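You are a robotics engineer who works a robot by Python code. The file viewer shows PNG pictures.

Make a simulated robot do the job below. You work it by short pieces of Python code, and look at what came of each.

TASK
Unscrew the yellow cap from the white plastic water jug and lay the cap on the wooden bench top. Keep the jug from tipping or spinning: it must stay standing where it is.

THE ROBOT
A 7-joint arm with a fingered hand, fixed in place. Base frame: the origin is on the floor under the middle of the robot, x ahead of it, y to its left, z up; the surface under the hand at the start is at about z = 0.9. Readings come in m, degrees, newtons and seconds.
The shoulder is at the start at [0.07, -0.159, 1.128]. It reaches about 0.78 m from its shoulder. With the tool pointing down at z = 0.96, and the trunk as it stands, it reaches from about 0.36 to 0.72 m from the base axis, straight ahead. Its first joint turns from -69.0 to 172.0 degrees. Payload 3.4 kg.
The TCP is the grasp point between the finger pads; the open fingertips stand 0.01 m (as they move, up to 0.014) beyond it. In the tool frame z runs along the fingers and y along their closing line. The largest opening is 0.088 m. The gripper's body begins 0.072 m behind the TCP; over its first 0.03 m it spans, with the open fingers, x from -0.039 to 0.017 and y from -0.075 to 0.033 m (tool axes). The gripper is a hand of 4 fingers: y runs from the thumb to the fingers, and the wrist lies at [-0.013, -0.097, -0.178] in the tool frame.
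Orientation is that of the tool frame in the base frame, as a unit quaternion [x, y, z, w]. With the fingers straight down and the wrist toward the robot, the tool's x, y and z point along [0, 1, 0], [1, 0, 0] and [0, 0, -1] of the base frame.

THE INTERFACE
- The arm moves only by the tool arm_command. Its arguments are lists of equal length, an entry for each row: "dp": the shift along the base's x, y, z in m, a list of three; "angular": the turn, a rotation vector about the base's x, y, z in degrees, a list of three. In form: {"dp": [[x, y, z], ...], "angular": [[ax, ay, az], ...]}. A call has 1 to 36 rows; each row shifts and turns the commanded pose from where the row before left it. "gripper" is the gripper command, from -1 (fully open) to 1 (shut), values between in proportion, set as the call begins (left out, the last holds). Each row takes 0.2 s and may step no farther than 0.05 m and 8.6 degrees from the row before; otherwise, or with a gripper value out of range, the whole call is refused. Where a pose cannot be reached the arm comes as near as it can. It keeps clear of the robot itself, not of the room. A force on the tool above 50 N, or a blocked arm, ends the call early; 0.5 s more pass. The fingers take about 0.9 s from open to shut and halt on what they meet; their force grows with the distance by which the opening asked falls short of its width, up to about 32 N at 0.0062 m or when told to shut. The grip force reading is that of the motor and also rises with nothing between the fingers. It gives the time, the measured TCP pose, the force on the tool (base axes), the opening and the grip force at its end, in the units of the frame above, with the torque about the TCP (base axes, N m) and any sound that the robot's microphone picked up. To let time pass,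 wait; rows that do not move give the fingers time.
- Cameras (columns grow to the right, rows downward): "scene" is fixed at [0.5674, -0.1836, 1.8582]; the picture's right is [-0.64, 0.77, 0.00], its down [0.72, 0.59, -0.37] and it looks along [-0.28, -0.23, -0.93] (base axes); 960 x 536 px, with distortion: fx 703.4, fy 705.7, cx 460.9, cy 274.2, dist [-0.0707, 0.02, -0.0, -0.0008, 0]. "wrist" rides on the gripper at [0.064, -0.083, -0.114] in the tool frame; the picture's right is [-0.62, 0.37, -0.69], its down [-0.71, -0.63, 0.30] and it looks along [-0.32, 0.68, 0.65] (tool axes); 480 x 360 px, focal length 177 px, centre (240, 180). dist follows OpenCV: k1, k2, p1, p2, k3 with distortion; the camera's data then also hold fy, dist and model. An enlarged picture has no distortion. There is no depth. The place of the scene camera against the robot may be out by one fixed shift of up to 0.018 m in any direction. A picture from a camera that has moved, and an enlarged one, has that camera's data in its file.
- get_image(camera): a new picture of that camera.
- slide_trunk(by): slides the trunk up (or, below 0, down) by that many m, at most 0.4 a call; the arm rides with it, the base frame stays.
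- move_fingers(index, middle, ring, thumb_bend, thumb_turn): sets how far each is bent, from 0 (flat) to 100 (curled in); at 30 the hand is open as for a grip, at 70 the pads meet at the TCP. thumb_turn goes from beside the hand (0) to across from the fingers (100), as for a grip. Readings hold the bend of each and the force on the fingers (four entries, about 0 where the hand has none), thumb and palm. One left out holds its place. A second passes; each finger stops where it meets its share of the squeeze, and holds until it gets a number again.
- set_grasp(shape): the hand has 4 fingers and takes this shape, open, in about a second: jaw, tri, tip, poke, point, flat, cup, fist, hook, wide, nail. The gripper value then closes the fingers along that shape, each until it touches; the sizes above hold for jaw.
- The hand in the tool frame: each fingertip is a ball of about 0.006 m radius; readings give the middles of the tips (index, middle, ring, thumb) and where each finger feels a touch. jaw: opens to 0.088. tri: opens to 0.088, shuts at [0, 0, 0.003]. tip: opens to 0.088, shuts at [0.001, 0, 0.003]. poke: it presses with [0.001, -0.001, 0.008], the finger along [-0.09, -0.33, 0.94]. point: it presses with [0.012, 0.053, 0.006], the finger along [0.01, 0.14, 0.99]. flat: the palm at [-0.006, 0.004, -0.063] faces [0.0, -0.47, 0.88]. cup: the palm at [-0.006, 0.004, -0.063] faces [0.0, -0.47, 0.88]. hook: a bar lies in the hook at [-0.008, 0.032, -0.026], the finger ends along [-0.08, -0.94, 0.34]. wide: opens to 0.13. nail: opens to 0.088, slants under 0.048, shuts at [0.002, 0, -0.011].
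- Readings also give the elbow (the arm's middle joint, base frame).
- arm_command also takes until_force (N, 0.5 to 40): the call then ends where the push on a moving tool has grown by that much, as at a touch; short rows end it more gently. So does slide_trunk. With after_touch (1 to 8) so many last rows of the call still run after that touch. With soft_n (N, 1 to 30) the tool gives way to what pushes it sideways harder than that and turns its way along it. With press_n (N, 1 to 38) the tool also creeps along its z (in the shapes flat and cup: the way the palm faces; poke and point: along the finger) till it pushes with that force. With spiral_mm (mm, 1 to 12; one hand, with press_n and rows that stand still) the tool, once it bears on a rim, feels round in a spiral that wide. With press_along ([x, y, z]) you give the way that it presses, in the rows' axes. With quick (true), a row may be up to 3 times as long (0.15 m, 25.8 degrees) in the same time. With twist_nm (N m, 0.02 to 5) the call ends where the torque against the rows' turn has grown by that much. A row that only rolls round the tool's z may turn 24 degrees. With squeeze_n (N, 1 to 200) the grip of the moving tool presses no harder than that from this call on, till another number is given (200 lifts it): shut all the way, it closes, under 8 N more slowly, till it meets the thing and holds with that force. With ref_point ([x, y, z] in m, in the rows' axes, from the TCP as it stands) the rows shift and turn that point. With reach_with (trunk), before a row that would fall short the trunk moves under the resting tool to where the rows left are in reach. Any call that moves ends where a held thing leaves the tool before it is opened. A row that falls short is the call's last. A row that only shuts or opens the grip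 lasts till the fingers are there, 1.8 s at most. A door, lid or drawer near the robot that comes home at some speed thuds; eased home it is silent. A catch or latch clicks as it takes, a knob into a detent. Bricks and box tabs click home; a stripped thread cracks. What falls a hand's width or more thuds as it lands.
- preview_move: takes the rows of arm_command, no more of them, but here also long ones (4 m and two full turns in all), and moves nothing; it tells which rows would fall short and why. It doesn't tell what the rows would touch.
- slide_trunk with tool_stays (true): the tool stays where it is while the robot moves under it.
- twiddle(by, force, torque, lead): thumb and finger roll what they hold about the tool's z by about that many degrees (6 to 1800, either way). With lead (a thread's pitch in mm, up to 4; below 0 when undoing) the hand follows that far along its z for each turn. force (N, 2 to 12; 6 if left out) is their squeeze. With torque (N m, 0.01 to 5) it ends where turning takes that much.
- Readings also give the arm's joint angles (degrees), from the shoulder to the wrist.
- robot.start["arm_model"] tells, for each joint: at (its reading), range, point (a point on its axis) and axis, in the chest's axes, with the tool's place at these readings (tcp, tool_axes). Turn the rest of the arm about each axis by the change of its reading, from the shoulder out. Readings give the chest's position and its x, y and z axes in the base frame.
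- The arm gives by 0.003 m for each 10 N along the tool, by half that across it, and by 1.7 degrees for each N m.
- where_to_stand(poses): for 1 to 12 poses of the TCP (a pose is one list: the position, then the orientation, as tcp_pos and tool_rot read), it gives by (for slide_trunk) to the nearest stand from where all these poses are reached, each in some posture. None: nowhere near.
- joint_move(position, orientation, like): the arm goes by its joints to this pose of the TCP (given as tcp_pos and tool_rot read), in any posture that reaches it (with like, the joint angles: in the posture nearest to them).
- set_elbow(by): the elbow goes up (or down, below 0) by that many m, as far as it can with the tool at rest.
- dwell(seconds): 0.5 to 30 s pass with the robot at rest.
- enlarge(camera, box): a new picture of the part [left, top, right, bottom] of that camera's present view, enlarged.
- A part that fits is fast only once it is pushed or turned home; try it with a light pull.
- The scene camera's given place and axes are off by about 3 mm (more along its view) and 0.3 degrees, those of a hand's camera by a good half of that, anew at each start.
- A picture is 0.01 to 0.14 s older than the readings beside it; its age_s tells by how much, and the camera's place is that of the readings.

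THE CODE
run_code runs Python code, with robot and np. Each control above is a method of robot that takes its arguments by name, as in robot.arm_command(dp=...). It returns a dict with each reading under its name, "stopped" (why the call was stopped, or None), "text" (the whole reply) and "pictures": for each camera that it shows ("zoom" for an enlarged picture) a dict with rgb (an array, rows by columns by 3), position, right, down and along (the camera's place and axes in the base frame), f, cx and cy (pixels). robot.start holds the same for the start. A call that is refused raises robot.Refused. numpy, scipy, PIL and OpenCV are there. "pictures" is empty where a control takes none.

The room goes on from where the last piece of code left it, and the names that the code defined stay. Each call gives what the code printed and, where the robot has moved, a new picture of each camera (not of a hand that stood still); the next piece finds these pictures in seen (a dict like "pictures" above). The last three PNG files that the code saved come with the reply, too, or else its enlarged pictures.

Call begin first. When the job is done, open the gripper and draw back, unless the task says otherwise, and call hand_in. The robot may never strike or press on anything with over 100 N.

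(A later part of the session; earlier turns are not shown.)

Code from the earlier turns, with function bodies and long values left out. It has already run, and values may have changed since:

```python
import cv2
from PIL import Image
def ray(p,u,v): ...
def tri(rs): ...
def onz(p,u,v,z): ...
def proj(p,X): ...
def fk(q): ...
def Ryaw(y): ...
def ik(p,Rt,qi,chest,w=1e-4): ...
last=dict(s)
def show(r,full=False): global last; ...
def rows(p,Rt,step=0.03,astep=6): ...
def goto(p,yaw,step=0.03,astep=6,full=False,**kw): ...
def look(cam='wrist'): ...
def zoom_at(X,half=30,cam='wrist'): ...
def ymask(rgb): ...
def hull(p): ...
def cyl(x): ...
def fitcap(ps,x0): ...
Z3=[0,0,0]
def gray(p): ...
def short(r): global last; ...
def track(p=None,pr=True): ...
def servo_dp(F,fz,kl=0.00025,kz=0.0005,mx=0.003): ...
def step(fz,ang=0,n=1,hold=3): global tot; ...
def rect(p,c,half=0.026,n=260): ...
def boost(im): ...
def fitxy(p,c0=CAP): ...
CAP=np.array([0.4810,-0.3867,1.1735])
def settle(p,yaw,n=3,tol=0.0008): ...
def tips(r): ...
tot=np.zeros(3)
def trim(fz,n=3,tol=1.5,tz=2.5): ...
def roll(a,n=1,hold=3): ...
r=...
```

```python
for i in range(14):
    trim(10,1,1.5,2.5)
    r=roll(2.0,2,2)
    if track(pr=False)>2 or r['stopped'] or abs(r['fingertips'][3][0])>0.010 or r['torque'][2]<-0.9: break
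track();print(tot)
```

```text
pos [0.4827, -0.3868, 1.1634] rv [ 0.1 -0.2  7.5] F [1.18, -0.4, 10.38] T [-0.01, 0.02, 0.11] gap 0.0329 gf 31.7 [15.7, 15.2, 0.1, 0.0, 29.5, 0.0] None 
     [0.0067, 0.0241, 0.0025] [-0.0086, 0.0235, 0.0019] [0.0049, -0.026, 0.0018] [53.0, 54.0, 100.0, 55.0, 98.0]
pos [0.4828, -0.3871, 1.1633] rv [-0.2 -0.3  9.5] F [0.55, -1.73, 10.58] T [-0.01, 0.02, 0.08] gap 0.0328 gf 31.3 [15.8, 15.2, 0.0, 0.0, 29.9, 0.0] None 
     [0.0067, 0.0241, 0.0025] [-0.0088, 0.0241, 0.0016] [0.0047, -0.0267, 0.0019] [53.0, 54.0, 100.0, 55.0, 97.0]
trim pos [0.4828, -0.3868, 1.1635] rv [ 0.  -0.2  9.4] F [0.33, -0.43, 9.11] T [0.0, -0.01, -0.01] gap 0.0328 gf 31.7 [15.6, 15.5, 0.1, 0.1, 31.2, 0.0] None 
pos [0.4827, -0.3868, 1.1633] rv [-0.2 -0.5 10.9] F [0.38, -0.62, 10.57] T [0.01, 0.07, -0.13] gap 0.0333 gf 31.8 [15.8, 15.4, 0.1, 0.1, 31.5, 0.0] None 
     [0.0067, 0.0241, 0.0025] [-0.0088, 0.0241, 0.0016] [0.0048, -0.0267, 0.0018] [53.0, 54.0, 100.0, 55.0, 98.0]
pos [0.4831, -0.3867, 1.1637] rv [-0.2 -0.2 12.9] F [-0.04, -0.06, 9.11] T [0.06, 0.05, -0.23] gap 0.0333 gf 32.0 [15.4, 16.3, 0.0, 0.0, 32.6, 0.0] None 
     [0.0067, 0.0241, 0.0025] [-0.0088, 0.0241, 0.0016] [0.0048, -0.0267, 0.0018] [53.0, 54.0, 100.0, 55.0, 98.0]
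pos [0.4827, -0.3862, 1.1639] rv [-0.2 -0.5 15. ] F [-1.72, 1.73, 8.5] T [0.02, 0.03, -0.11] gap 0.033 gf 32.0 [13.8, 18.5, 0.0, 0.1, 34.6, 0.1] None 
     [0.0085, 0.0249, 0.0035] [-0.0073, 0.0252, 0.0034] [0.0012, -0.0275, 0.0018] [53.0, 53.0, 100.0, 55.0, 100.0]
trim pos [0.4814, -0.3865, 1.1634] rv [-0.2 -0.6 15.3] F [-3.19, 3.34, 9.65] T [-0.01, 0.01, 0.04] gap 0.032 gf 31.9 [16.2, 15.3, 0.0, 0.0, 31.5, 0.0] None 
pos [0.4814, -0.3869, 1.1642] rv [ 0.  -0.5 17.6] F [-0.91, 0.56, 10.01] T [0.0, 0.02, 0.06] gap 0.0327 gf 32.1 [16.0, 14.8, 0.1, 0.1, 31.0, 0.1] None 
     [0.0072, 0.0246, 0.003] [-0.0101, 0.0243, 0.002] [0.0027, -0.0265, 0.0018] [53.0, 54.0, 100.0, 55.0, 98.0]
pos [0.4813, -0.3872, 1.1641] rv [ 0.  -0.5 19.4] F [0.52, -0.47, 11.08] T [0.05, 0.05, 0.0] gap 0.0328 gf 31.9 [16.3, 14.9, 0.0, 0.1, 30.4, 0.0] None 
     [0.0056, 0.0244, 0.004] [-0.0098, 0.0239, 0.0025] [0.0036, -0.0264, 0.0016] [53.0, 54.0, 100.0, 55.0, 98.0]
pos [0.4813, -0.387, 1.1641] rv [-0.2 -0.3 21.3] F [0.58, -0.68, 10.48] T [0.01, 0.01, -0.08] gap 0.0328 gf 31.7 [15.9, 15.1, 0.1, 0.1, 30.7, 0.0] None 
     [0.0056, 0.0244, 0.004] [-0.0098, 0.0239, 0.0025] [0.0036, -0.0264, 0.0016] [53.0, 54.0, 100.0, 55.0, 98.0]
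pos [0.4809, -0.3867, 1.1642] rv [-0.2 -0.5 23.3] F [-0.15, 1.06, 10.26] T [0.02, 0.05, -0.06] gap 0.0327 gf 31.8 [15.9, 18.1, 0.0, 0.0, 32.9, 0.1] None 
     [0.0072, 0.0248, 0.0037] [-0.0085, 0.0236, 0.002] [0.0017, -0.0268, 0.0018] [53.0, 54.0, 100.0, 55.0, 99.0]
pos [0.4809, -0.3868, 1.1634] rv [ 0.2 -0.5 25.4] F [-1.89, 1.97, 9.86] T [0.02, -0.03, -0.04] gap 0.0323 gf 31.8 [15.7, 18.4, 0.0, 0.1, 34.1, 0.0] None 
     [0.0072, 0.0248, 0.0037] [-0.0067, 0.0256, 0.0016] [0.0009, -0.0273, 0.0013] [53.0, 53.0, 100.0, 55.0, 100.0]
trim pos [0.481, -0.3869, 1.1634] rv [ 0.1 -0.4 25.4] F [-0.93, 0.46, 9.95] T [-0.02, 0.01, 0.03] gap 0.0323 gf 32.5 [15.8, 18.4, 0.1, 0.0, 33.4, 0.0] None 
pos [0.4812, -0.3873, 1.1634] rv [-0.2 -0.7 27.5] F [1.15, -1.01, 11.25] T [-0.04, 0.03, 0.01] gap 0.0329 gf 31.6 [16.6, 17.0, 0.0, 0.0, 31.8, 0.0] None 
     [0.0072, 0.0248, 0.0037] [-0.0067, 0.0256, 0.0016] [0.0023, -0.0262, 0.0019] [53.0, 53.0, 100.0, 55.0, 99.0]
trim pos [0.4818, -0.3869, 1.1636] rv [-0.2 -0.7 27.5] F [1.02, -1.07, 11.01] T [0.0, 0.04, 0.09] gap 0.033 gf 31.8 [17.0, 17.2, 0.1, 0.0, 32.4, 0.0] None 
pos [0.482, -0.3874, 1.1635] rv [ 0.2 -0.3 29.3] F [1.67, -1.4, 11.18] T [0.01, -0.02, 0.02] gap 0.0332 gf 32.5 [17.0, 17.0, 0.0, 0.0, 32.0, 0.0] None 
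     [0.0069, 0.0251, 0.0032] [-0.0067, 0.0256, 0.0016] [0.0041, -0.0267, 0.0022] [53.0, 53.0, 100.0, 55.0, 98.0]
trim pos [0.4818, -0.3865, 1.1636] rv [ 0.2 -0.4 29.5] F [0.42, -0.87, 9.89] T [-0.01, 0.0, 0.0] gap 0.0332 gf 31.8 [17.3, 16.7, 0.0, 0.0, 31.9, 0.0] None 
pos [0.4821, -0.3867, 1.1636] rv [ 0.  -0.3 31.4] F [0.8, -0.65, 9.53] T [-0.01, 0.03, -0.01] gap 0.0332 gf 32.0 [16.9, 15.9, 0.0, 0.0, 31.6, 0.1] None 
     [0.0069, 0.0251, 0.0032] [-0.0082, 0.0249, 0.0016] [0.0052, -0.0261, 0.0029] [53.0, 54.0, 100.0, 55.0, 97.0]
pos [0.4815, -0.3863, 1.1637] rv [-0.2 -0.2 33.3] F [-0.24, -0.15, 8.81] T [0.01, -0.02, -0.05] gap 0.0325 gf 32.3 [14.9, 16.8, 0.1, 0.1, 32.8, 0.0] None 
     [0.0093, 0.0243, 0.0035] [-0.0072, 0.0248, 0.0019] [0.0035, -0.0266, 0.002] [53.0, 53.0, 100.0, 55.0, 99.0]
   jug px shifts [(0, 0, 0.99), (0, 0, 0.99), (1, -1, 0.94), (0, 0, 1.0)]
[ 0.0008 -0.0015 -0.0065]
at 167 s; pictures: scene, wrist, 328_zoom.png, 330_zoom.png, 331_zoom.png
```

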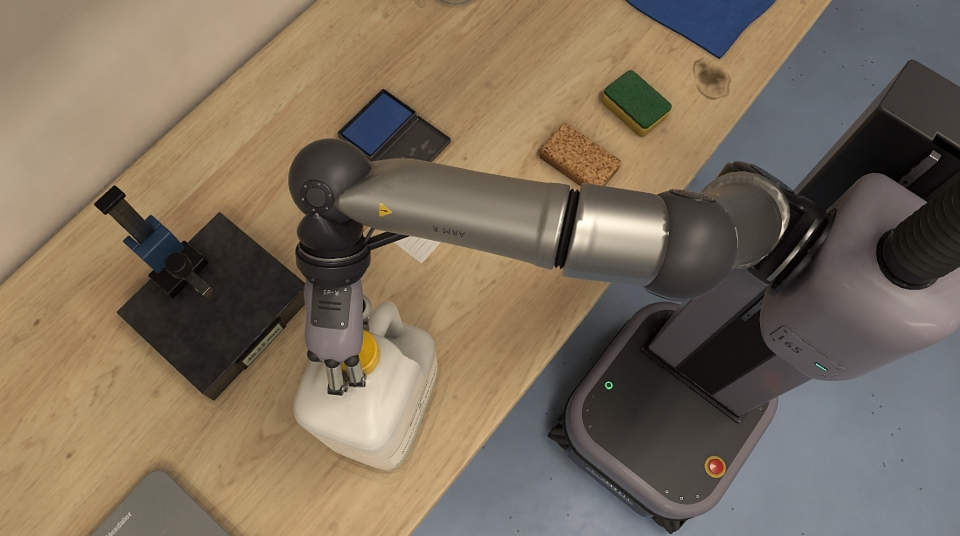

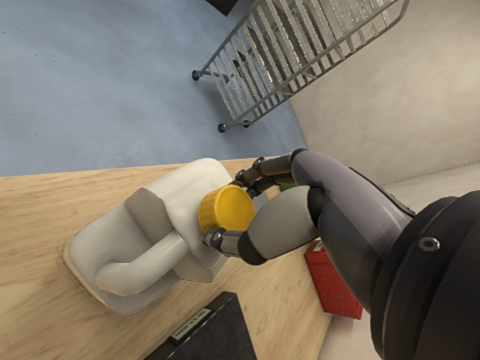

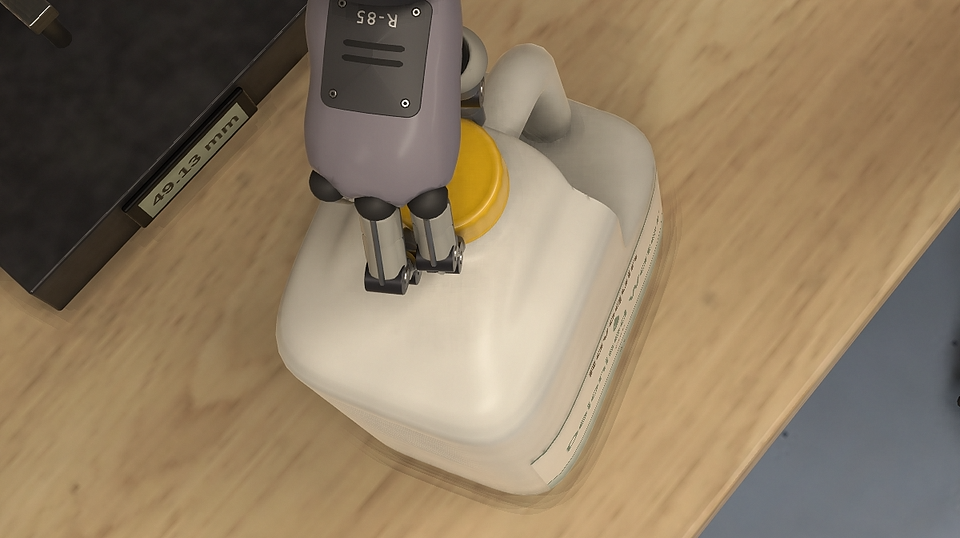

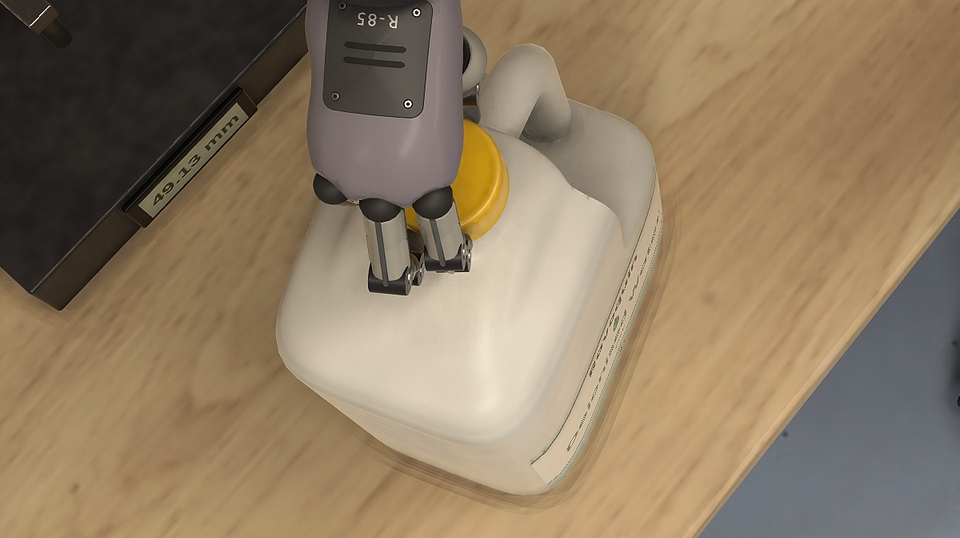

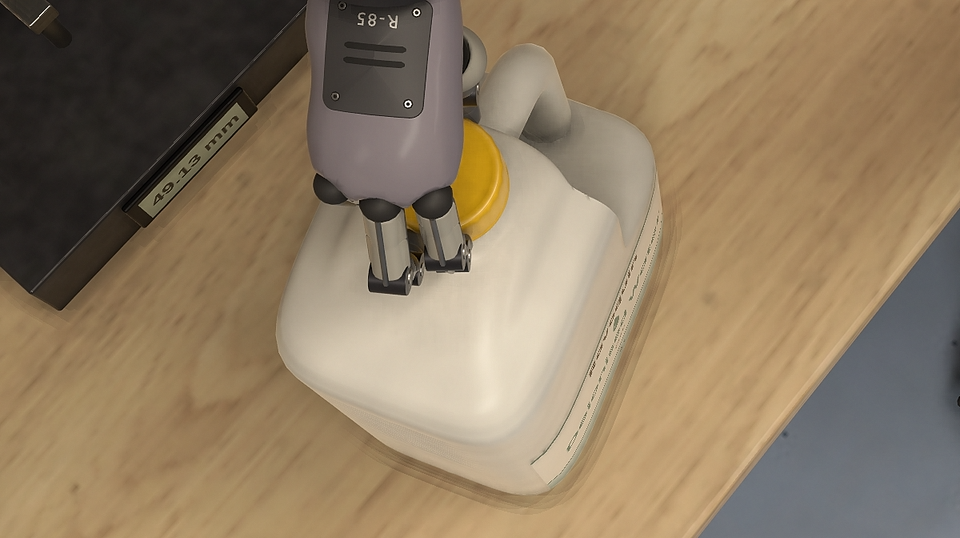

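```python
trim(2,4,1.5,1.5)
r=short(robot.arm_command(dp=[Z3]*5,angular=[Z3]*5,gripper=1,squeeze_n=12));tips(r)
for i in range(4):
    trim(1,1,1.5,2)
    r=roll(5.5,3,2)
    if track(pr=False)>2.5 or r['stopped']: break
track();print(last['joint angles'])
trim(0,2,1.2,1.2)
r=short(robot.arm_command(dp=[Z3]*5,angular=[Z3]*5,gripper=-0.6));track()
r=goto([CAP[0],CAP[1],1.2],20,step=0.01,astep=6)
r=goto([CAP[0],CAP[1],1.205],-15)
def capview():
    p=zoom_at(CAP,55);c=fitxy(p);print('cap xy',c)
    Image.fromarray(np.hstack([cv2.resize(p['rgb'],(693,520)),cv2.cvtColor(cv2.resize(boost(rect(p,c)),(520,520)),cv2.COLOR_GRAY2RGB)])).save('a.png')
    return p
p=capview()
```

```text
trim pos [0.4815, -0.3867, 1.162] rv [ 0.1 -0.2 33.2] F [-2.47, 1.13, 4.26] T [0.03, 0.0, -0.05] gap 0.0323 gf 32.0 [15.1, 16.0, 0.0, 0.1, 32.6, 0.0] None 
trim pos [0.4815, -0.3869, 1.1622] rv [ 0.  -0.2 33.1] F [-1.4, 1.65, 1.81] T [0.02, -0.05, -0.04] gap 0.0323 gf 31.8 [15.5, 16.0, 0.1, 0.1, 32.0, 0.1] None 
trim pos [0.4815, -0.3869, 1.1622] rv [ 0.  -0.2 33.1] F [-1.09, 2.54, 1.59] T [0.02, 0.0, -0.03] gap 0.0323 gf 32.0 [15.5, 16.0, 0.1, 0.0, 32.0, 0.0] None 
trim pos [0.4811, -0.3863, 1.162] rv [-0.1 -0.4 33.1] F [-0.25, -0.77, 3.88] T [0.01, -0.03, -0.03] gap 0.0323 gf 32.0 [14.3, 16.8, 0.0, 0.0, 32.6, 0.1] None 
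pos [0.4813, -0.3863, 1.1622] rv [-0.2 -0.3 33.1] F [0.33, -0.93, 3.94] T [0.05, -0.08, 0.01] gap 0.0368 gf 11.9 [5.8, 7.4, 0.0, 0.0, 12.8, 0.1] None 
     [0.0073, 0.0251, 0.0036] [-0.008, 0.0254, 0.0034] [0.0011, -0.0271, 0.0021] [52.0, 52.0, 100.0, 55.0, 99.0]
trim pos [0.4816, -0.387, 1.1649] rv [-0.1 -0.2 33.1] F [0.55, 0.32, 1.24] T [0.04, -0.05, 0.05] gap 0.037 gf 12.3 [5.8, 6.9, 0.1, 0.1, 12.1, 0.0] None 
pos [0.4816, -0.3869, 1.1647] rv [ 0.2 -0.3 38.7] F [1.3, -1.17, 2.85] T [0.05, -0.07, -0.02] gap 0.037 gf 12.3 [5.7, 7.1, 0.0, 0.0, 12.5, 0.1] None 
     [0.0073, 0.0251, 0.0036] [-0.008, 0.0254, 0.0034] [0.004, -0.0268, 0.0018] [52.0, 52.0, 100.0, 55.0, 98.0]
trim pos [0.4818, -0.3872, 1.1649] rv [ 0.2 -0.3 38.7] F [0.79, -0.19, 0.98] T [0.02, -0.01, -0.03] gap 0.0369 gf 12.2 [5.9, 6.9, 0.0, 0.0, 12.3, 0.1] None 
pos [0.4824, -0.387, 1.1655] rv [ 0.2 -0.2 44.2] F [-0.66, 0.88, -0.27] T [-0.01, 0.01, -0.03] gap 0.0373 gf 12.5 [5.8, 6.7, 0.0, 0.1, 12.5, 0.1] None 
     [0.0073, 0.0251, 0.0036] [-0.0079, 0.0251, 0.0037] [0.0044, -0.0272, 0.0027] [52.0, 53.0, 100.0, 55.0, 98.0]
pos [0.4822, -0.3873, 1.1658] rv [-0.1 -0.3 49.7] F [-0.82, 1.91, 0.6] T [0.09, -0.02, -0.04] gap 0.0373 gf 11.6 [6.0, 6.9, 0.0, 0.1, 12.6, 0.0] None 
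     [0.0073, 0.0251, 0.0036] [-0.0078, 0.0269, 0.0026] [0.0027, -0.027, 0.0014] [52.0, 52.0, 100.0, 55.0, 99.0]
trim pos [0.4819, -0.3869, 1.1657] rv [-0.1 -0.3 49.7] F [-1.02, 0.31, 0.06] T [0.01, -0.03, -0.07] gap 0.0373 gf 12.1 [5.3, 6.7, 0.0, 0.0, 13.1, 0.1] None 
pos [0.4819, -0.3869, 1.1658] rv [ 0.   0.  55.2] F [-1.16, -0.16, 0.05] T [0.02, -0.03, -0.05] gap 0.0373 gf 12.2 [5.3, 6.7, 0.1, 0.0, 13.3, 0.0] None 
     [0.0073, 0.0251, 0.0036] [-0.0078, 0.0269, 0.0026] [0.0024, -0.0273, 0.0018] [52.0, 52.0, 100.0, 55.0, 99.0]
   jug px shifts [(0, 0, 0.99), (0, 0, 0.99), (1, -1, 0.95), (0, 0, 1.0)]
[135.7, 10.0, -65.0, 58.0, -109.6, 105.0, 71.9]
pos [0.4826, -0.3874, 1.1658] rv [-0.1  0.1 55.2] F [-0.27, -0.01, -0.15] T [0.0, -0.01, 0.0] gap 0.0677 gf 0.3 [0.1, 0.1, 0.1, 0.0, 0.1, 0.0] None 
   jug px shifts [(0, 0, 0.99), (0, 0, 0.99), (1, -1, 0.95), (0, 0, 1.0)]
t 183.1 pos [0.4808, -0.3877, 1.1979] rv [ 0.2  0.  19.8] F [-0.4, 0.2, -0.3] T [0.02, -0.01, 0.03] gap 0.0677 gf 0.1 stop None
   q [139.8, -2.8, -73.5, 74.5, -104.0, 90.2, 95.7] chest [0.0015, 0.0003, 1.127] ff [0.0, 0.0, 0.0, 0.1, 0.0, 0.0]
t 184.9 pos [0.4804, -0.3857, 1.206] rv [  0.1  -0.4 -15. ] F [0.3, 0.3, -0.2] T [0.03, 0.02, -0.01] gap 0.0677 gf 0.0 stop None
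   q [136.1, -16.2, -81.8, 86.7, -102.7, 76.7, 123.0] chest [0.0016, 0.0001, 1.127] ff [0.1, 0.0, 0.0, 0.0, 0.0, 0.0]
cap xy [ 0.4809 -0.3861  1.1735]
at 185 s; pictures: scene, wrist, a.png
```

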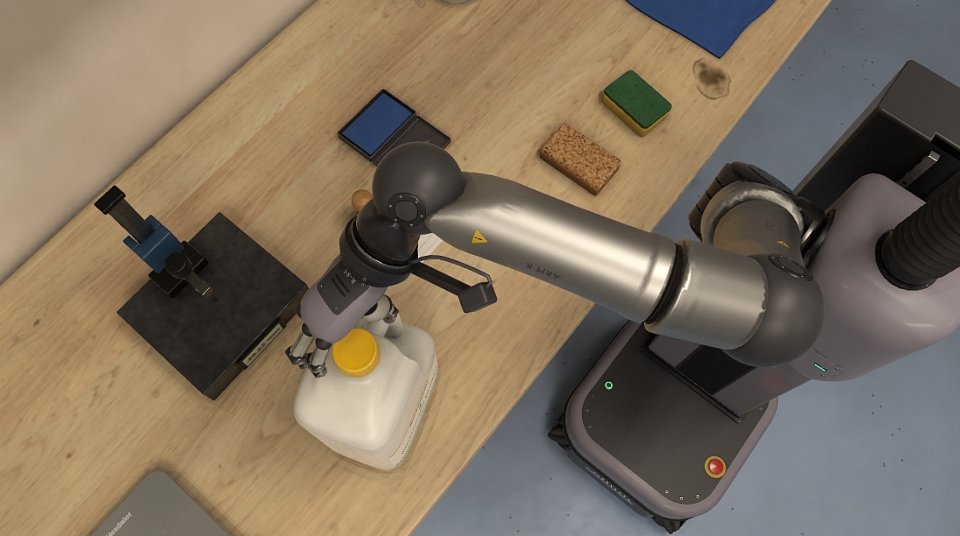

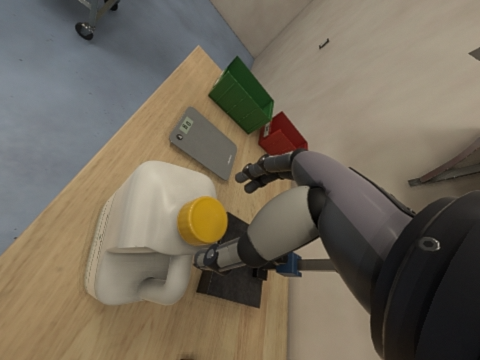

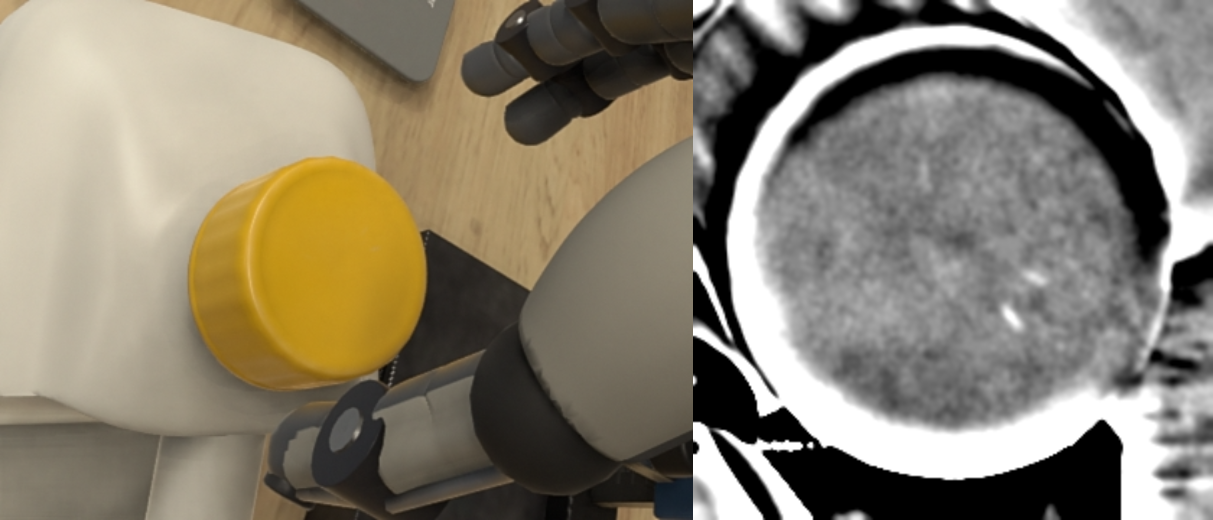

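```python
turned=62
def stroke(zg):
    global turned
    r=settle(np.array([CAP[0],CAP[1],zg]),-15,n=2,tol=0.0012)
    r=short(robot.arm_command(dp=[Z3]*5,angular=[Z3]*5,gripper=1,squeeze_n=10));tips(r)
    for i in range(5):
        trim(0,1,1.5,2)
        r=short(robot.arm_command(dp=[[0,0,0.00003]]*3+[Z3]*2,angular=[[0,0,5]]*3+[Z3]*2,twist_nm=0.4))
        turned+=15
        if track(pr=False)>3 or r['stopped']: print('ABORT');return 'abort'
    tips(r)
    z0=r['tcp_pos'][2];up=0
    for i in range(5):
        r=short(robot.arm_command(dp=[[0,0,0.002]]+[Z3]*3,angular=[Z3]*4));up+=0.002
        if r['mean force'][2]<-2.5: break
    else:
        print('rose',r['tcp_pos'][2]-z0);return 'free'
    r=short(robot.arm_command(dp=[[0,0,-up+0.001]]+[Z3]*2,angular=[Z3]*3))
    r=short(robot.arm_command(dp=[Z3]*5,angular=[Z3]*5,gripper=-0.6));track()
    return 'held'
print(stroke(1.1655),turned)
```

```text
t 186.6 pos [0.4811, -0.3865, 1.1641] rv [ -0.2   0.1 -15. ] F [0.3, 0.4, -0.7] T [0.0, -0.01, 0.02] gap 0.0677 gf 0.1 stop None
   q [133.7, -17.6, -79.4, 92.7, -99.5, 72.7, 118.5] chest [0.0017, 0.0002, 1.127] ff [0.0, 0.1, 0.1, 0.1, 0.0, 0.0]
t 187.2 pos [0.481, -0.3863, 1.1663] rv [  0.2   0.3 -15. ] F [-1.0, -0.8, -0.3] T [0.01, -0.02, 0.0] gap 0.0677 gf 0.0 stop None
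   q [133.6, -17.2, -79.5, 91.9, -100.0, 73.2, 119.1] chest [0.0017, 0.0002, 1.127] ff [0.0, 0.0, 0.0, 0.1, 0.0, 0.1]
pos [0.4808, -0.3862, 1.1662] rv [  0.2   0.5 -15. ] F [0.44, -0.07, 0.09] T [-0.05, 0.02, -0.02] gap 0.0415 gf 10.5 [5.2, 4.7, 0.0, 0.0, 8.4, 0.0] None 
     [0.0074, 0.0266, 0.0032] [-0.0069, 0.0276, 0.0027] [-0.0004, -0.0272, 0.0028] [50.0, 50.0, 100.0, 52.0, 100.0]
pos [0.4807, -0.3865, 1.1667] rv [0.4 0.2 0. ] F [0.63, -1.2, 0.03] T [0.0, 0.04, -0.05] gap 0.0405 gf 10.1 [4.8, 5.1, 0.0, 0.0, 9.1, 0.0] None 
pos [0.4812, -0.3864, 1.1662] rv [ 0.1  0.4 14.9] F [0.96, -0.5, 0.15] T [-0.03, 0.01, -0.08] gap 0.0405 gf 10.1 [4.9, 5.1, 0.1, 0.0, 9.5, 0.1] None 
pos [0.4813, -0.3867, 1.1664] rv [ 0.   0.3 30.2] F [0.57, -0.81, -0.05] T [0.01, 0.0, -0.01] gap 0.0406 gf 10.2 [4.8, 4.5, 0.0, 0.0, 9.7, 0.1] None 
pos [0.4812, -0.3868, 1.1665] rv [ 0.   0.3 45.2] F [1.8, -1.9, 0.42] T [-0.01, 0.02, -0.06] gap 0.0404 gf 10.3 [4.5, 4.8, 0.2, 0.0, 9.6, 0.1] None 
trim pos [0.4816, -0.3866, 1.1666] rv [ 0.2  0.5 45. ] F [0.21, -2.1, 0.29] T [-0.02, -0.02, -0.05] gap 0.0409 gf 9.9 [4.3, 4.2, 0.0, 0.0, 9.7, 0.1] None 
pos [0.4816, -0.3869, 1.1667] rv [-0.1 -0.1 60.1] F [-0.05, -1.27, 0.01] T [-0.04, 0.02, -0.01] gap 0.0409 gf 10.0 [4.7, 4.4, 0.0, 0.1, 9.8, 0.0] None 
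     [0.0066, 0.0265, 0.0027] [-0.0071, 0.0269, 0.003] [0.0003, -0.0268, 0.0021] [51.0, 51.0, 100.0, 52.0, 100.0]
pos [0.4813, -0.3879, 1.1689] rv [-0.1 -0.1 60.1] F [-0.13, -0.23, -1.58] T [-0.03, -0.02, -0.02] gap 0.0409 gf 10.0 [5.1, 4.2, 0.1, 0.0, 9.2, 0.0] None 
pos [0.4814, -0.3883, 1.1691] rv [-0.2  0.  60.1] F [-0.21, -0.09, -7.92] T [-0.02, -0.01, -0.05] gap 0.0404 gf 9.7 [4.8, 3.8, 0.0, 0.0, 8.9, 0.0] None 
pos [0.4798, -0.3879, 1.1681] rv [-0.2 -0.2 60.1] F [-0.24, -1.55, -4.39] T [-0.05, 0.0, -0.05] gap 0.0404 gf 9.6 [4.4, 4.4, 0.0, 0.0, 9.4, 0.0] None 
pos [0.4816, -0.3874, 1.1699] rv [-0.1 -0.1 60.2] F [0.05, -0.54, -0.72] T [0.03, -0.03, 0.01] gap 0.0711 gf 0.0 [0.0, 0.0, 0.1, 0.0, 0.0, 0.0] None 
   jug px shifts [(0, 0, 0.99), (0, 0, 0.99), (1, -1, 0.95), (0, 0, 1.0)]
held 137
at 201 s; pictures: scene, wrist, 367_zoom.png, 370_zoom.png, 375_zoom.png
```

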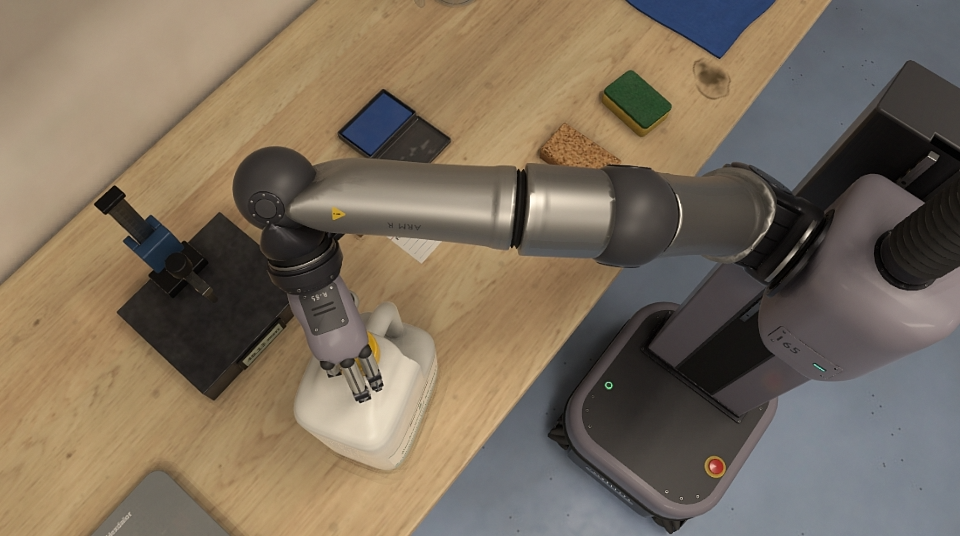

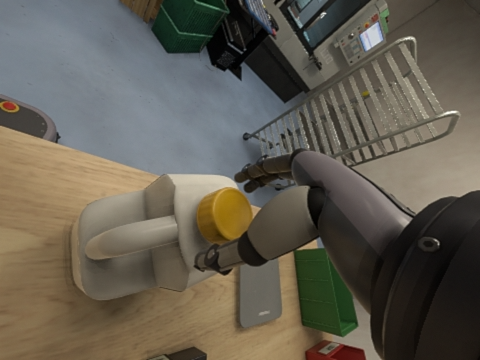

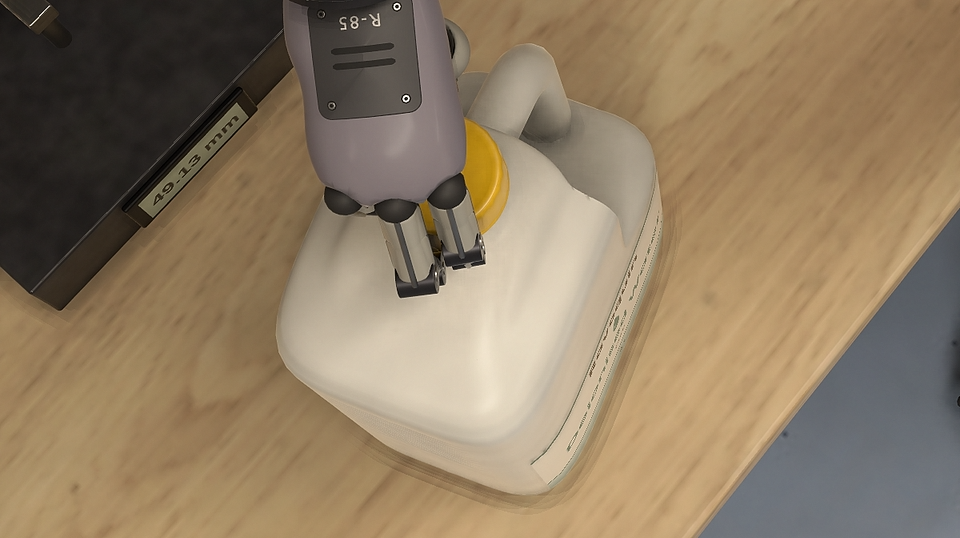

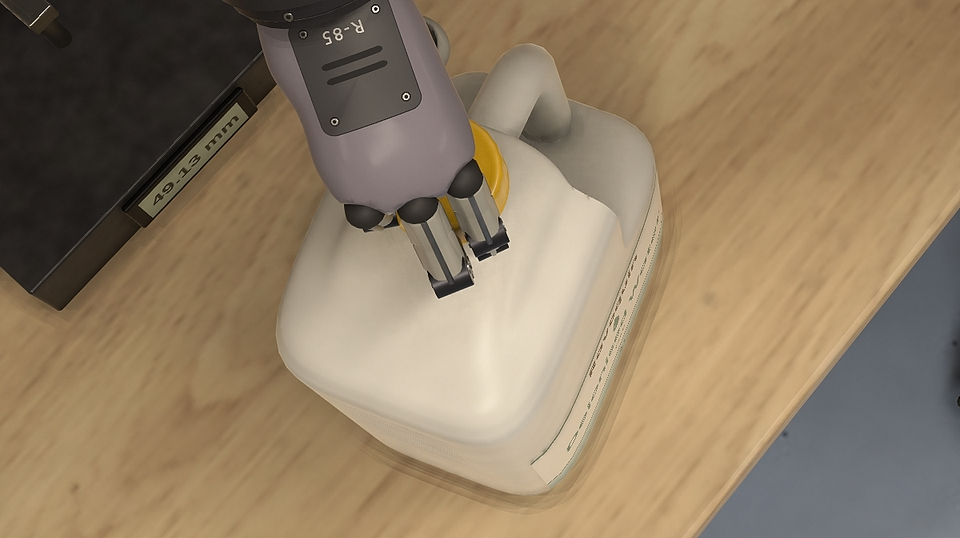

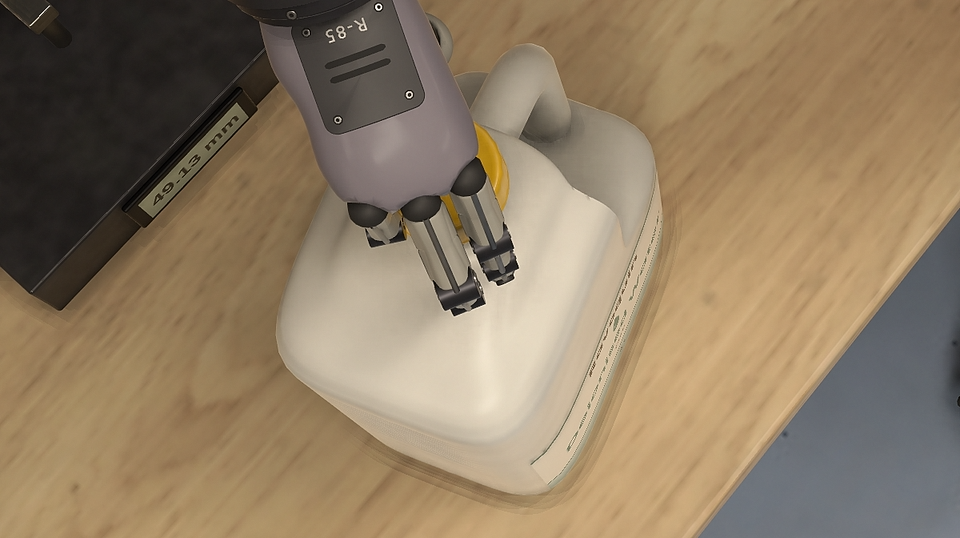

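```python
import io,contextlib
def stroke(zg):
    global turned
    r=goto([CAP[0],CAP[1],zg+0.001],-15,step=0.008,astep=6)
    r=settle(np.array([CAP[0],CAP[1],zg]),-15,n=1,tol=0.0012)
    r=short(robot.arm_command(dp=[Z3]*5,angular=[Z3]*5,gripper=1,squeeze_n=10));tips(r)
    for i in range(5):
        trim(0,1,1.5,2)
        r=short(robot.arm_command(dp=[[0,0,0.00004]]*3+[Z3]*2,angular=[[0,0,5]]*3+[Z3]*2,twist_nm=0.4))
        turned+=15
        if track(pr=False)>3 or r['stopped']: print('ABORT');return 'abort'
    tips(r)
    z0=r['tcp_pos'][2];up=0
    for i in range(8):
        r=short(robot.arm_command(dp=[[0,0,0.001]]+[Z3]*3,angular=[Z3]*4));up+=0.001
        if r['mean force'][2]<-2.2: break
    else:
        print('rose',r['tcp_pos'][2]-z0);return 'free'
    r=short(robot.arm_command(dp=[[0,0,-up]]+[Z3]*2,angular=[Z3]*3))
    r=short(robot.arm_command(dp=[Z3]*5,angular=[Z3]*5,gripper=-0.6));track()
    return 'held'
for k in range(2):
    res=stroke(1.1655+turned/360*0.003);print('==',res,turned)
    if res!='held':break
if res=='held':
    goto([CAP[0],CAP[1],1.2],30,step=0.01);goto([CAP[0],CAP[1],1.205],-15);p=capview()
```

```text
t 204.7 pos [0.4822, -0.3854, 1.1672] rv [  0.5   0.2 -14.8] F [0.2, 0.1, -0.1] T [-0.02, 0.05, -0.01] gap 0.0712 gf 0.0 stop None
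   q [136.6, -16.6, -76.1, 91.8, -102.7, 70.8, 119.9] chest [0.0006, -0.0016, 1.1253] ff [0.1, 0.0, 0.0, 0.0, 0.0, 0.0]
t 205.4 pos [0.4804, -0.3866, 1.164] rv [ -0.2   0.2 -15.5] F [0.0, 0.3, 0.7] T [0.0, 0.01, 0.0] gap 0.0712 gf 0.1 stop None
   q [136.3, -16.9, -76.3, 92.4, -102.6, 70.1, 119.7] chest [0.0006, -0.0003, 1.1254] ff [0.0, 0.0, 0.1, 0.0, 0.0, 0.0]
pos [0.4804, -0.3866, 1.1638] rv [ -0.2   0.2 -15.4] F [0.39, -0.08, 0.0] T [0.0, 0.01, 0.0] gap 0.0408 gf 9.9 [4.6, 5.5, 0.0, 0.0, 9.2, 0.0] None 
     [0.007, 0.0271, 0.0025] [-0.0065, 0.0259, 0.0029] [0.0005, -0.0255, 0.0029] [50.0, 51.0, 100.0, 52.0, 100.0]
pos [0.4805, -0.3869, 1.1639] rv [-0.2  0.2 -0.1] F [1.24, -1.43, 0.52] T [-0.03, 0.03, -0.06] gap 0.0409 gf 10.4 [4.9, 5.7, 0.0, 0.1, 9.4, 0.1] None 
trim pos [0.4808, -0.3869, 1.1637] rv [-0.2  0.2  0. ] F [0.24, -1.57, -0.22] T [-0.01, -0.02, -0.05] gap 0.0411 gf 9.7 [4.6, 4.9, 0.0, 0.0, 9.1, 0.0] None 
pos [0.4807, -0.3867, 1.1638] rv [-0.1  0.2 14.5] F [1.09, -0.51, 0.35] T [0.03, -0.04, -0.05] gap 0.0411 gf 10.2 [4.6, 5.7, 0.0, 0.0, 9.2, 0.0] None 
pos [0.4807, -0.3868, 1.164] rv [ 0.  -0.2 29.7] F [1.44, -1.38, 0.62] T [-0.03, 0.01, -0.03] gap 0.0409 gf 10.2 [4.5, 5.4, 0.0, 0.1, 9.6, 0.0] None 
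trim pos [0.4807, -0.3869, 1.164] rv [ 0.1 -0.1 29.7] F [1.07, -2.04, 0.82] T [-0.04, 0.04, -0.04] gap 0.0408 gf 10.5 [4.5, 5.4, 0.0, 0.0, 9.5, 0.1] None 
pos [0.4804, -0.3881, 1.1655] rv [-0.2 -0.2 44.6] F [1.93, -1.45, 0.7] T [-0.09, 0.01, -0.04] gap 0.0408 gf 10.0 [4.7, 4.9, 0.1, 0.0, 9.5, 0.1] None 
trim pos [0.4807, -0.3885, 1.1655] rv [-0.2 -0.2 44.6] F [1.05, -0.27, 0.75] T [-0.03, 0.01, -0.05] gap 0.0408 gf 9.9 [5.1, 4.7, 0.0, 0.0, 9.5, 0.0] None 
pos [0.4804, -0.3886, 1.1659] rv [ 0.1  0.3 59.8] F [1.09, -0.36, 0.5] T [-0.01, 0.02, -0.04] gap 0.0406 gf 9.9 [4.9, 4.8, 0.0, 0.0, 9.5, 0.0] None 
     [0.007, 0.0271, 0.0025] [-0.0076, 0.0264, 0.0033] [0.0007, -0.0263, 0.0035] [51.0, 52.0, 100.0, 52.0, 100.0]
pos [0.4804, -0.3887, 1.1662] rv [ 0.1  0.1 59.8] F [1.17, -0.57, -1.34] T [0.02, 0.02, -0.06] gap 0.0406 gf 9.7 [5.0, 4.7, 0.0, 0.0, 9.6, 0.1] None 
pos [0.4812, -0.3888, 1.1656] rv [ 0.1  0.3 59.8] F [-0.17, -0.1, -4.0] T [-0.02, 0.02, -0.03] gap 0.04 gf 9.9 [4.4, 4.8, 0.0, 0.0, 9.0, 0.1] None 
pos [0.481, -0.3886, 1.1656] rv [ 0.1  0.1 59.8] F [-0.16, -0.38, -1.47] T [0.02, 0.03, -0.04] gap 0.0397 gf 9.9 [4.3, 5.2, 0.0, 0.0, 9.2, 0.1] None 
pos [0.4807, -0.3884, 1.1659] rv [-0.2  0.  59.9] F [-0.06, 0.05, -0.22] T [-0.02, -0.03, 0.0] gap 0.0697 gf 0.0 [0.0, 0.0, 0.0, 0.0, 0.0, 0.1] None 
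   jug px shifts [(0, 0, 0.99), (0, 0, 0.98), (1, -1, 0.95), (0, 0, 1.0)]
== held 212
t 224.0 pos [0.4819, -0.3876, 1.1688] rv [  0.2   0.  -15. ] F [-1.0, -0.1, 0.5] T [0.02, 0.0, 0.01] gap 0.0697 gf 0.1 stop None
   q [136.8, -16.5, -75.9, 91.9, -102.7, 70.3, 119.7] chest [0.0012, -0.0014, 1.128] ff [0.1, 0.1, 0.0, 0.1, 0.0, 0.0]
t 224.6 pos [0.4811, -0.3853, 1.1673] rv [ -0.4  -0.1 -15.1] F [-0.1, 0.2, -0.5] T [-0.01, 0.0, -0.03] gap 0.0697 gf 0.1 stop None
   q [136.7, -17.2, -75.9, 92.9, -102.6, 69.7, 119.1] chest [0.0012, -0.0011, 1.128] ff [0.0, 0.0, 0.0, 0.1, 0.0, 0.0]
pos [0.4811, -0.3857, 1.1671] rv [ -0.4  -0.1 -15. ] F [0.09, -0.11, 0.04] T [0.03, 0.0, 0.0] gap 0.0414 gf 10.3 [4.7, 4.2, 0.0, 0.0, 8.6, 0.0] None 
     [0.0072, 0.0276, 0.0034] [-0.0081, 0.0279, 0.003] [0.0, -0.0264, 0.0029] [50.0, 50.0, 100.0, 53.0, 100.0]
pos [0.4792, -0.3871, 1.167] rv [-0.5  0.  -0.3] F [1.4, -0.85, 0.61] T [0.0, -0.03, -0.08] gap 0.0413 gf 10.6 [4.9, 5.1, 0.1, 0.0, 8.5, 0.0] None 
trim pos [0.4791, -0.3868, 1.167] rv [-0.5  0.  -0.3] F [0.97, -1.01, 0.3] T [-0.01, -0.06, -0.04] gap 0.0413 gf 10.1 [5.1, 5.5, 0.0, 0.1, 9.0, 0.1] None 
pos [0.4806, -0.387, 1.167] rv [-0.2  0.1 14.8] F [-0.52, -0.36, -0.89] T [-0.02, -0.04, -0.06] gap 0.0411 gf 9.9 [4.3, 4.7, 0.0, 0.0, 9.2, 0.1] None 
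pos [0.4807, -0.3874, 1.1678] rv [-0.5 -0.2 29.7] F [-1.52, -2.38, -0.84] T [-0.04, -0.01, -0.02] gap 0.0408 gf 9.9 [3.2, 4.4, 0.1, 0.0, 9.8, 0.0] None 
trim pos [0.4805, -0.3877, 1.1678] rv [-0.5 -0.2 29.7] F [-0.35, -2.02, -0.04] T [-0.02, 0.0, -0.02] gap 0.0402 gf 10.0 [4.1, 5.2, 0.1, 0.1, 9.8, 0.0] None 
pos [0.4803, -0.3871, 1.1679] rv [-0.6  0.1 44.7] F [-0.16, -2.65, -0.18] T [-0.01, -0.01, 0.02] gap 0.0404 gf 10.2 [3.4, 4.9, 0.1, 0.0, 10.0, 0.1] None 
trim pos [0.4803, -0.3878, 1.1678] rv [-0.5  0.  44.7] F [0.44, -1.19, 0.49] T [0.01, -0.03, 0.01] gap 0.0404 gf 10.1 [4.5, 5.6, 0.0, 0.1, 9.4, 0.0] None 
pos [0.4798, -0.3881, 1.1673] rv [-0.3 -0.1 59.6] F [0.64, -1.79, 1.8] T [0.0, -0.01, 0.01] gap 0.0406 gf 10.1 [4.2, 5.4, 0.0, 0.0, 10.2, 0.0] None 
     [0.007, 0.0279, 0.0042] [-0.0081, 0.0279, 0.003] [-0.0013, -0.0261, 0.0023] [50.0, 50.0, 100.0, 53.0, 100.0]
pos [0.4797, -0.3884, 1.1676] rv [-0.3 -0.1 59.5] F [0.07, -2.32, 0.1] T [-0.02, -0.01, 0.02] gap 0.0406 gf 10.0 [4.1, 4.5, 0.0, 0.0, 10.0, 0.0] None 
pos [0.48, -0.3877, 1.1688] rv [-0.3 -0.1 59.5] F [0.47, -2.26, -0.28] T [-0.02, 0.01, 0.02] gap 0.0409 gf 9.9 [4.1, 4.8, 0.0, 0.0, 9.7, 0.0] None 
pos [0.4805, -0.3876, 1.17] rv [-0.3 -0.1 59.5] F [0.3, -1.72, -0.2] T [-0.02, -0.01, 0.0] gap 0.0402 gf 9.7 [4.1, 5.2, 0.0, 0.1, 9.3, 0.0] None 
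pos [0.4805, -0.3878, 1.1701] rv [-0.3 -0.1 59.5] F [0.61, -0.46, -0.46] T [-0.01, -0.01, -0.01] gap 0.0402 gf 9.7 [4.2, 5.2, 0.0, 0.1, 9.2, 0.0] None 
pos [0.4808, -0.3881, 1.171] rv [-0.3 -0.1 59.5] F [0.58, -1.17, -0.22] T [-0.01, 0.0, -0.01] gap 0.0405 gf 10.3 [4.3, 5.3, 0.0, 0.0, 9.7, 0.1] None 
pos [0.4811, -0.3885, 1.1713] rv [-0.3 -0.1 59.5] F [0.55, -0.02, 0.1] T [0.01, -0.01, 0.01] gap 0.0406 gf 9.8 [4.6, 5.4, 0.0, 0.0, 9.6, 0.0] None 
pos [0.4801, -0.3885, 1.1732] rv [-0.3 -0.1 59.5] F [0.3, -0.73, -0.62] T [-0.02, -0.04, 0.0] gap 0.0406 gf 10.2 [4.1, 5.1, 0.0, 0.1, 9.8, 0.1] None 
pos [0.4802, -0.3867, 1.1743] rv [-0.3 -0.1 59.5] F [0.53, -0.94, -0.59] T [-0.01, -0.01, -0.02] gap 0.0406 gf 10.4 [4.3, 5.2, 0.1, 0.1, 9.7, 0.0] None 
rose 0.006999999999999895
== free 287
at 244 s; pictures: scene, wrist, 407_zoom.png, 410_zoom.png, 413_zoom.png
```

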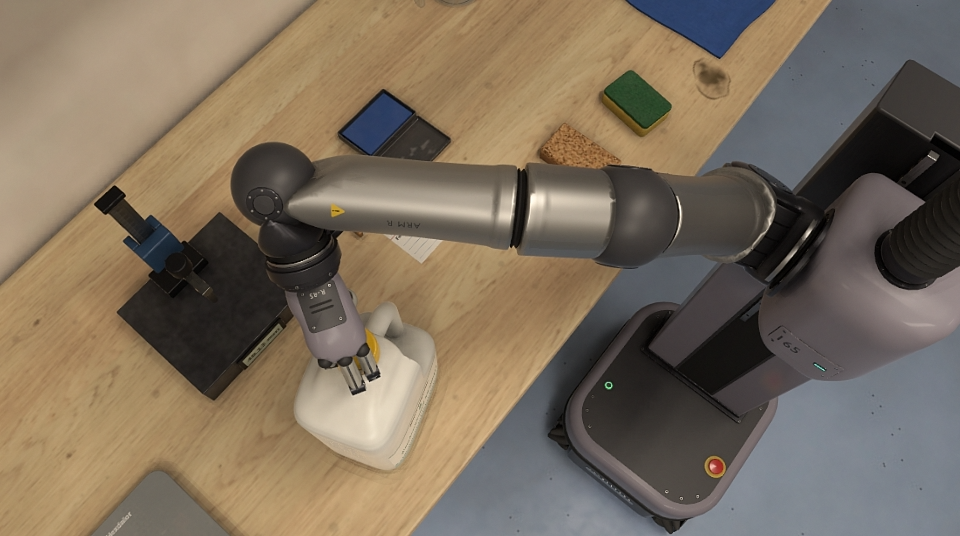

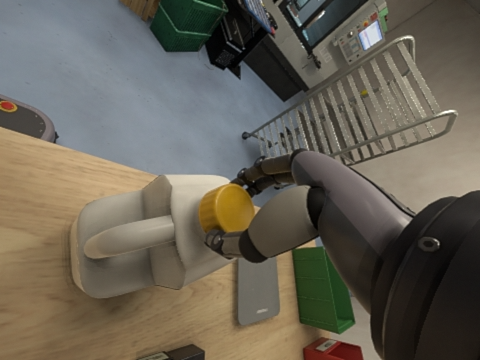

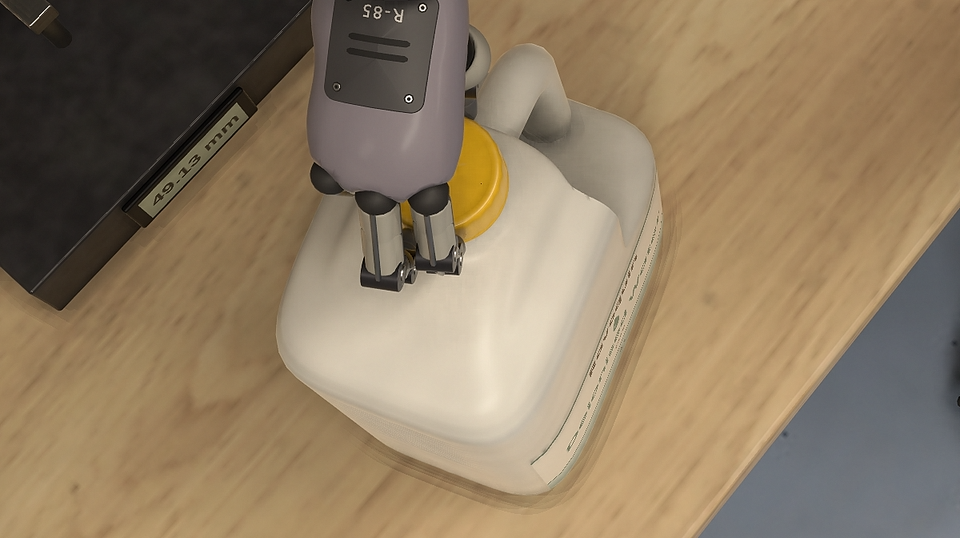

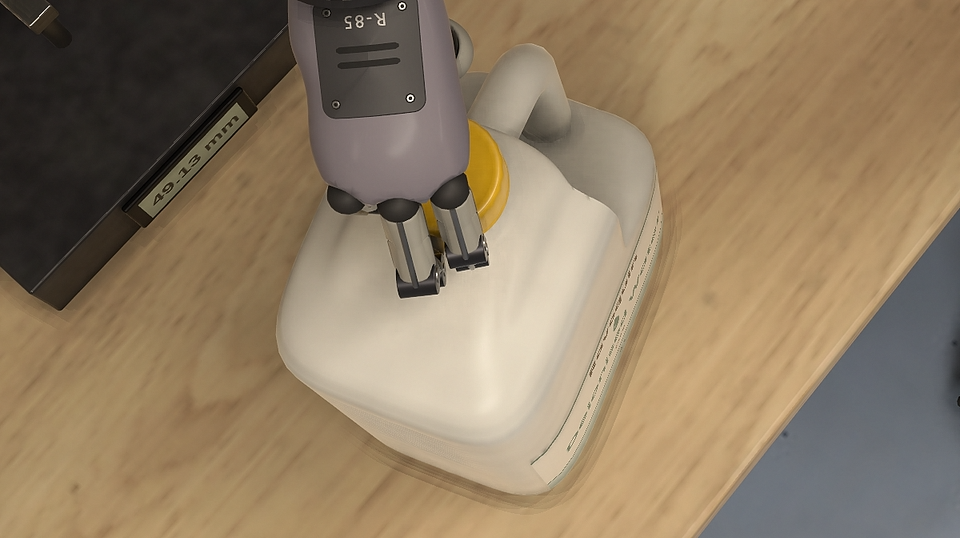

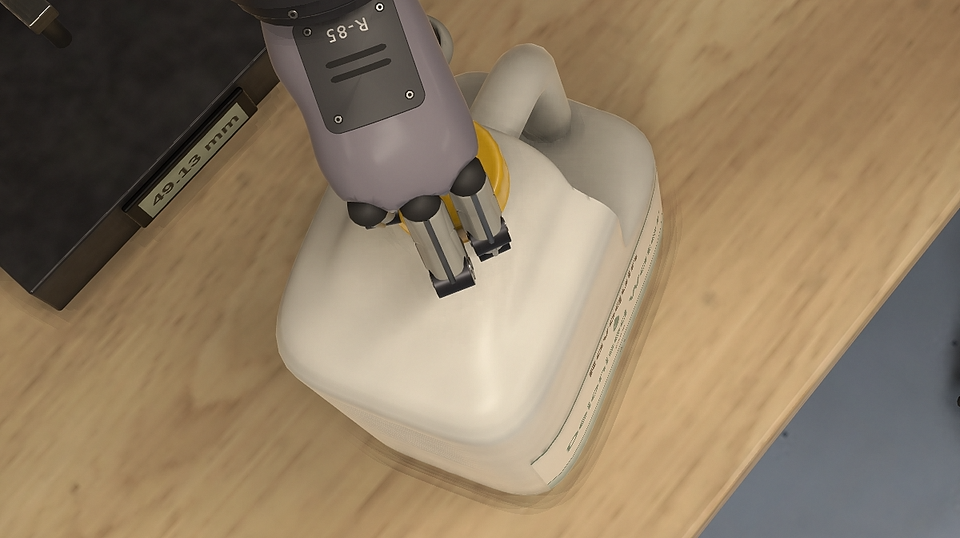

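```python
r=short(robot.arm_command(dp=[[0,0,0.003]]*10,angular=[Z3]*10,until_force=3));tips(r)
if not r['stopped']:
    r=short(robot.arm_command(dp=[[0,0,0.005]]*3,angular=[Z3]*3))
    r=goto([CAP[0],CAP[1],1.225],10,astep=5);tips(r)
track()
z1=zoom_at(np.array([CAP[0],CAP[1],1.19]),70)
```

```text
pos [0.4811, -0.3881, 1.2056] rv [-0.3 -0.1 59.5] F [0.7, -0.6, 0.4] T [0.03, -0.03, -0.04] gap 0.0411 gf 10.0 [5.0, 5.4, 0.0, 0.0, 9.1, 0.0] None 
     [0.0071, 0.0283, 0.0027] [-0.0081, 0.0279, 0.003] [0.0002, -0.0257, 0.0032] [50.0, 51.0, 100.0, 53.0, 100.0]
pos [0.4803, -0.3882, 1.2203] rv [-0.3 -0.1 59.5] F [0.3, 0.3, -0.2] T [0.02, 0.0, -0.03] gap 0.0405 gf 9.7 [4.9, 5.5, 0.0, 0.0, 9.4, 0.1] None 
t 250.4 pos [0.4808, -0.3842, 1.2237] rv [-0.1  0.2 10.1] F [0.1, 0.5, 0.0] T [-0.01, 0.0, 0.01] gap 0.041 gf 10.1 stop None
   q [145.4, -4.3, -69.8, 74.0, -111.1, 83.7, 107.4] chest [0.0007, -0.0014, 1.1258] ff [5.2, 5.5, 0.0, 0.0, 9.7, 0.0]
     [0.0071, 0.0283, 0.0027] [-0.0081, 0.0279, 0.003] [-0.0007, -0.026, 0.0033] [50.0, 50.0, 100.0, 53.0, 100.0]
   jug px shifts [(1, 0, 0.99), (0, 0, 0.98), (1, -1, 0.96), (0, 0, 1.0)]
at 250 s; pictures: scene, wrist, 426_zoom.png, 428_zoom.png
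```

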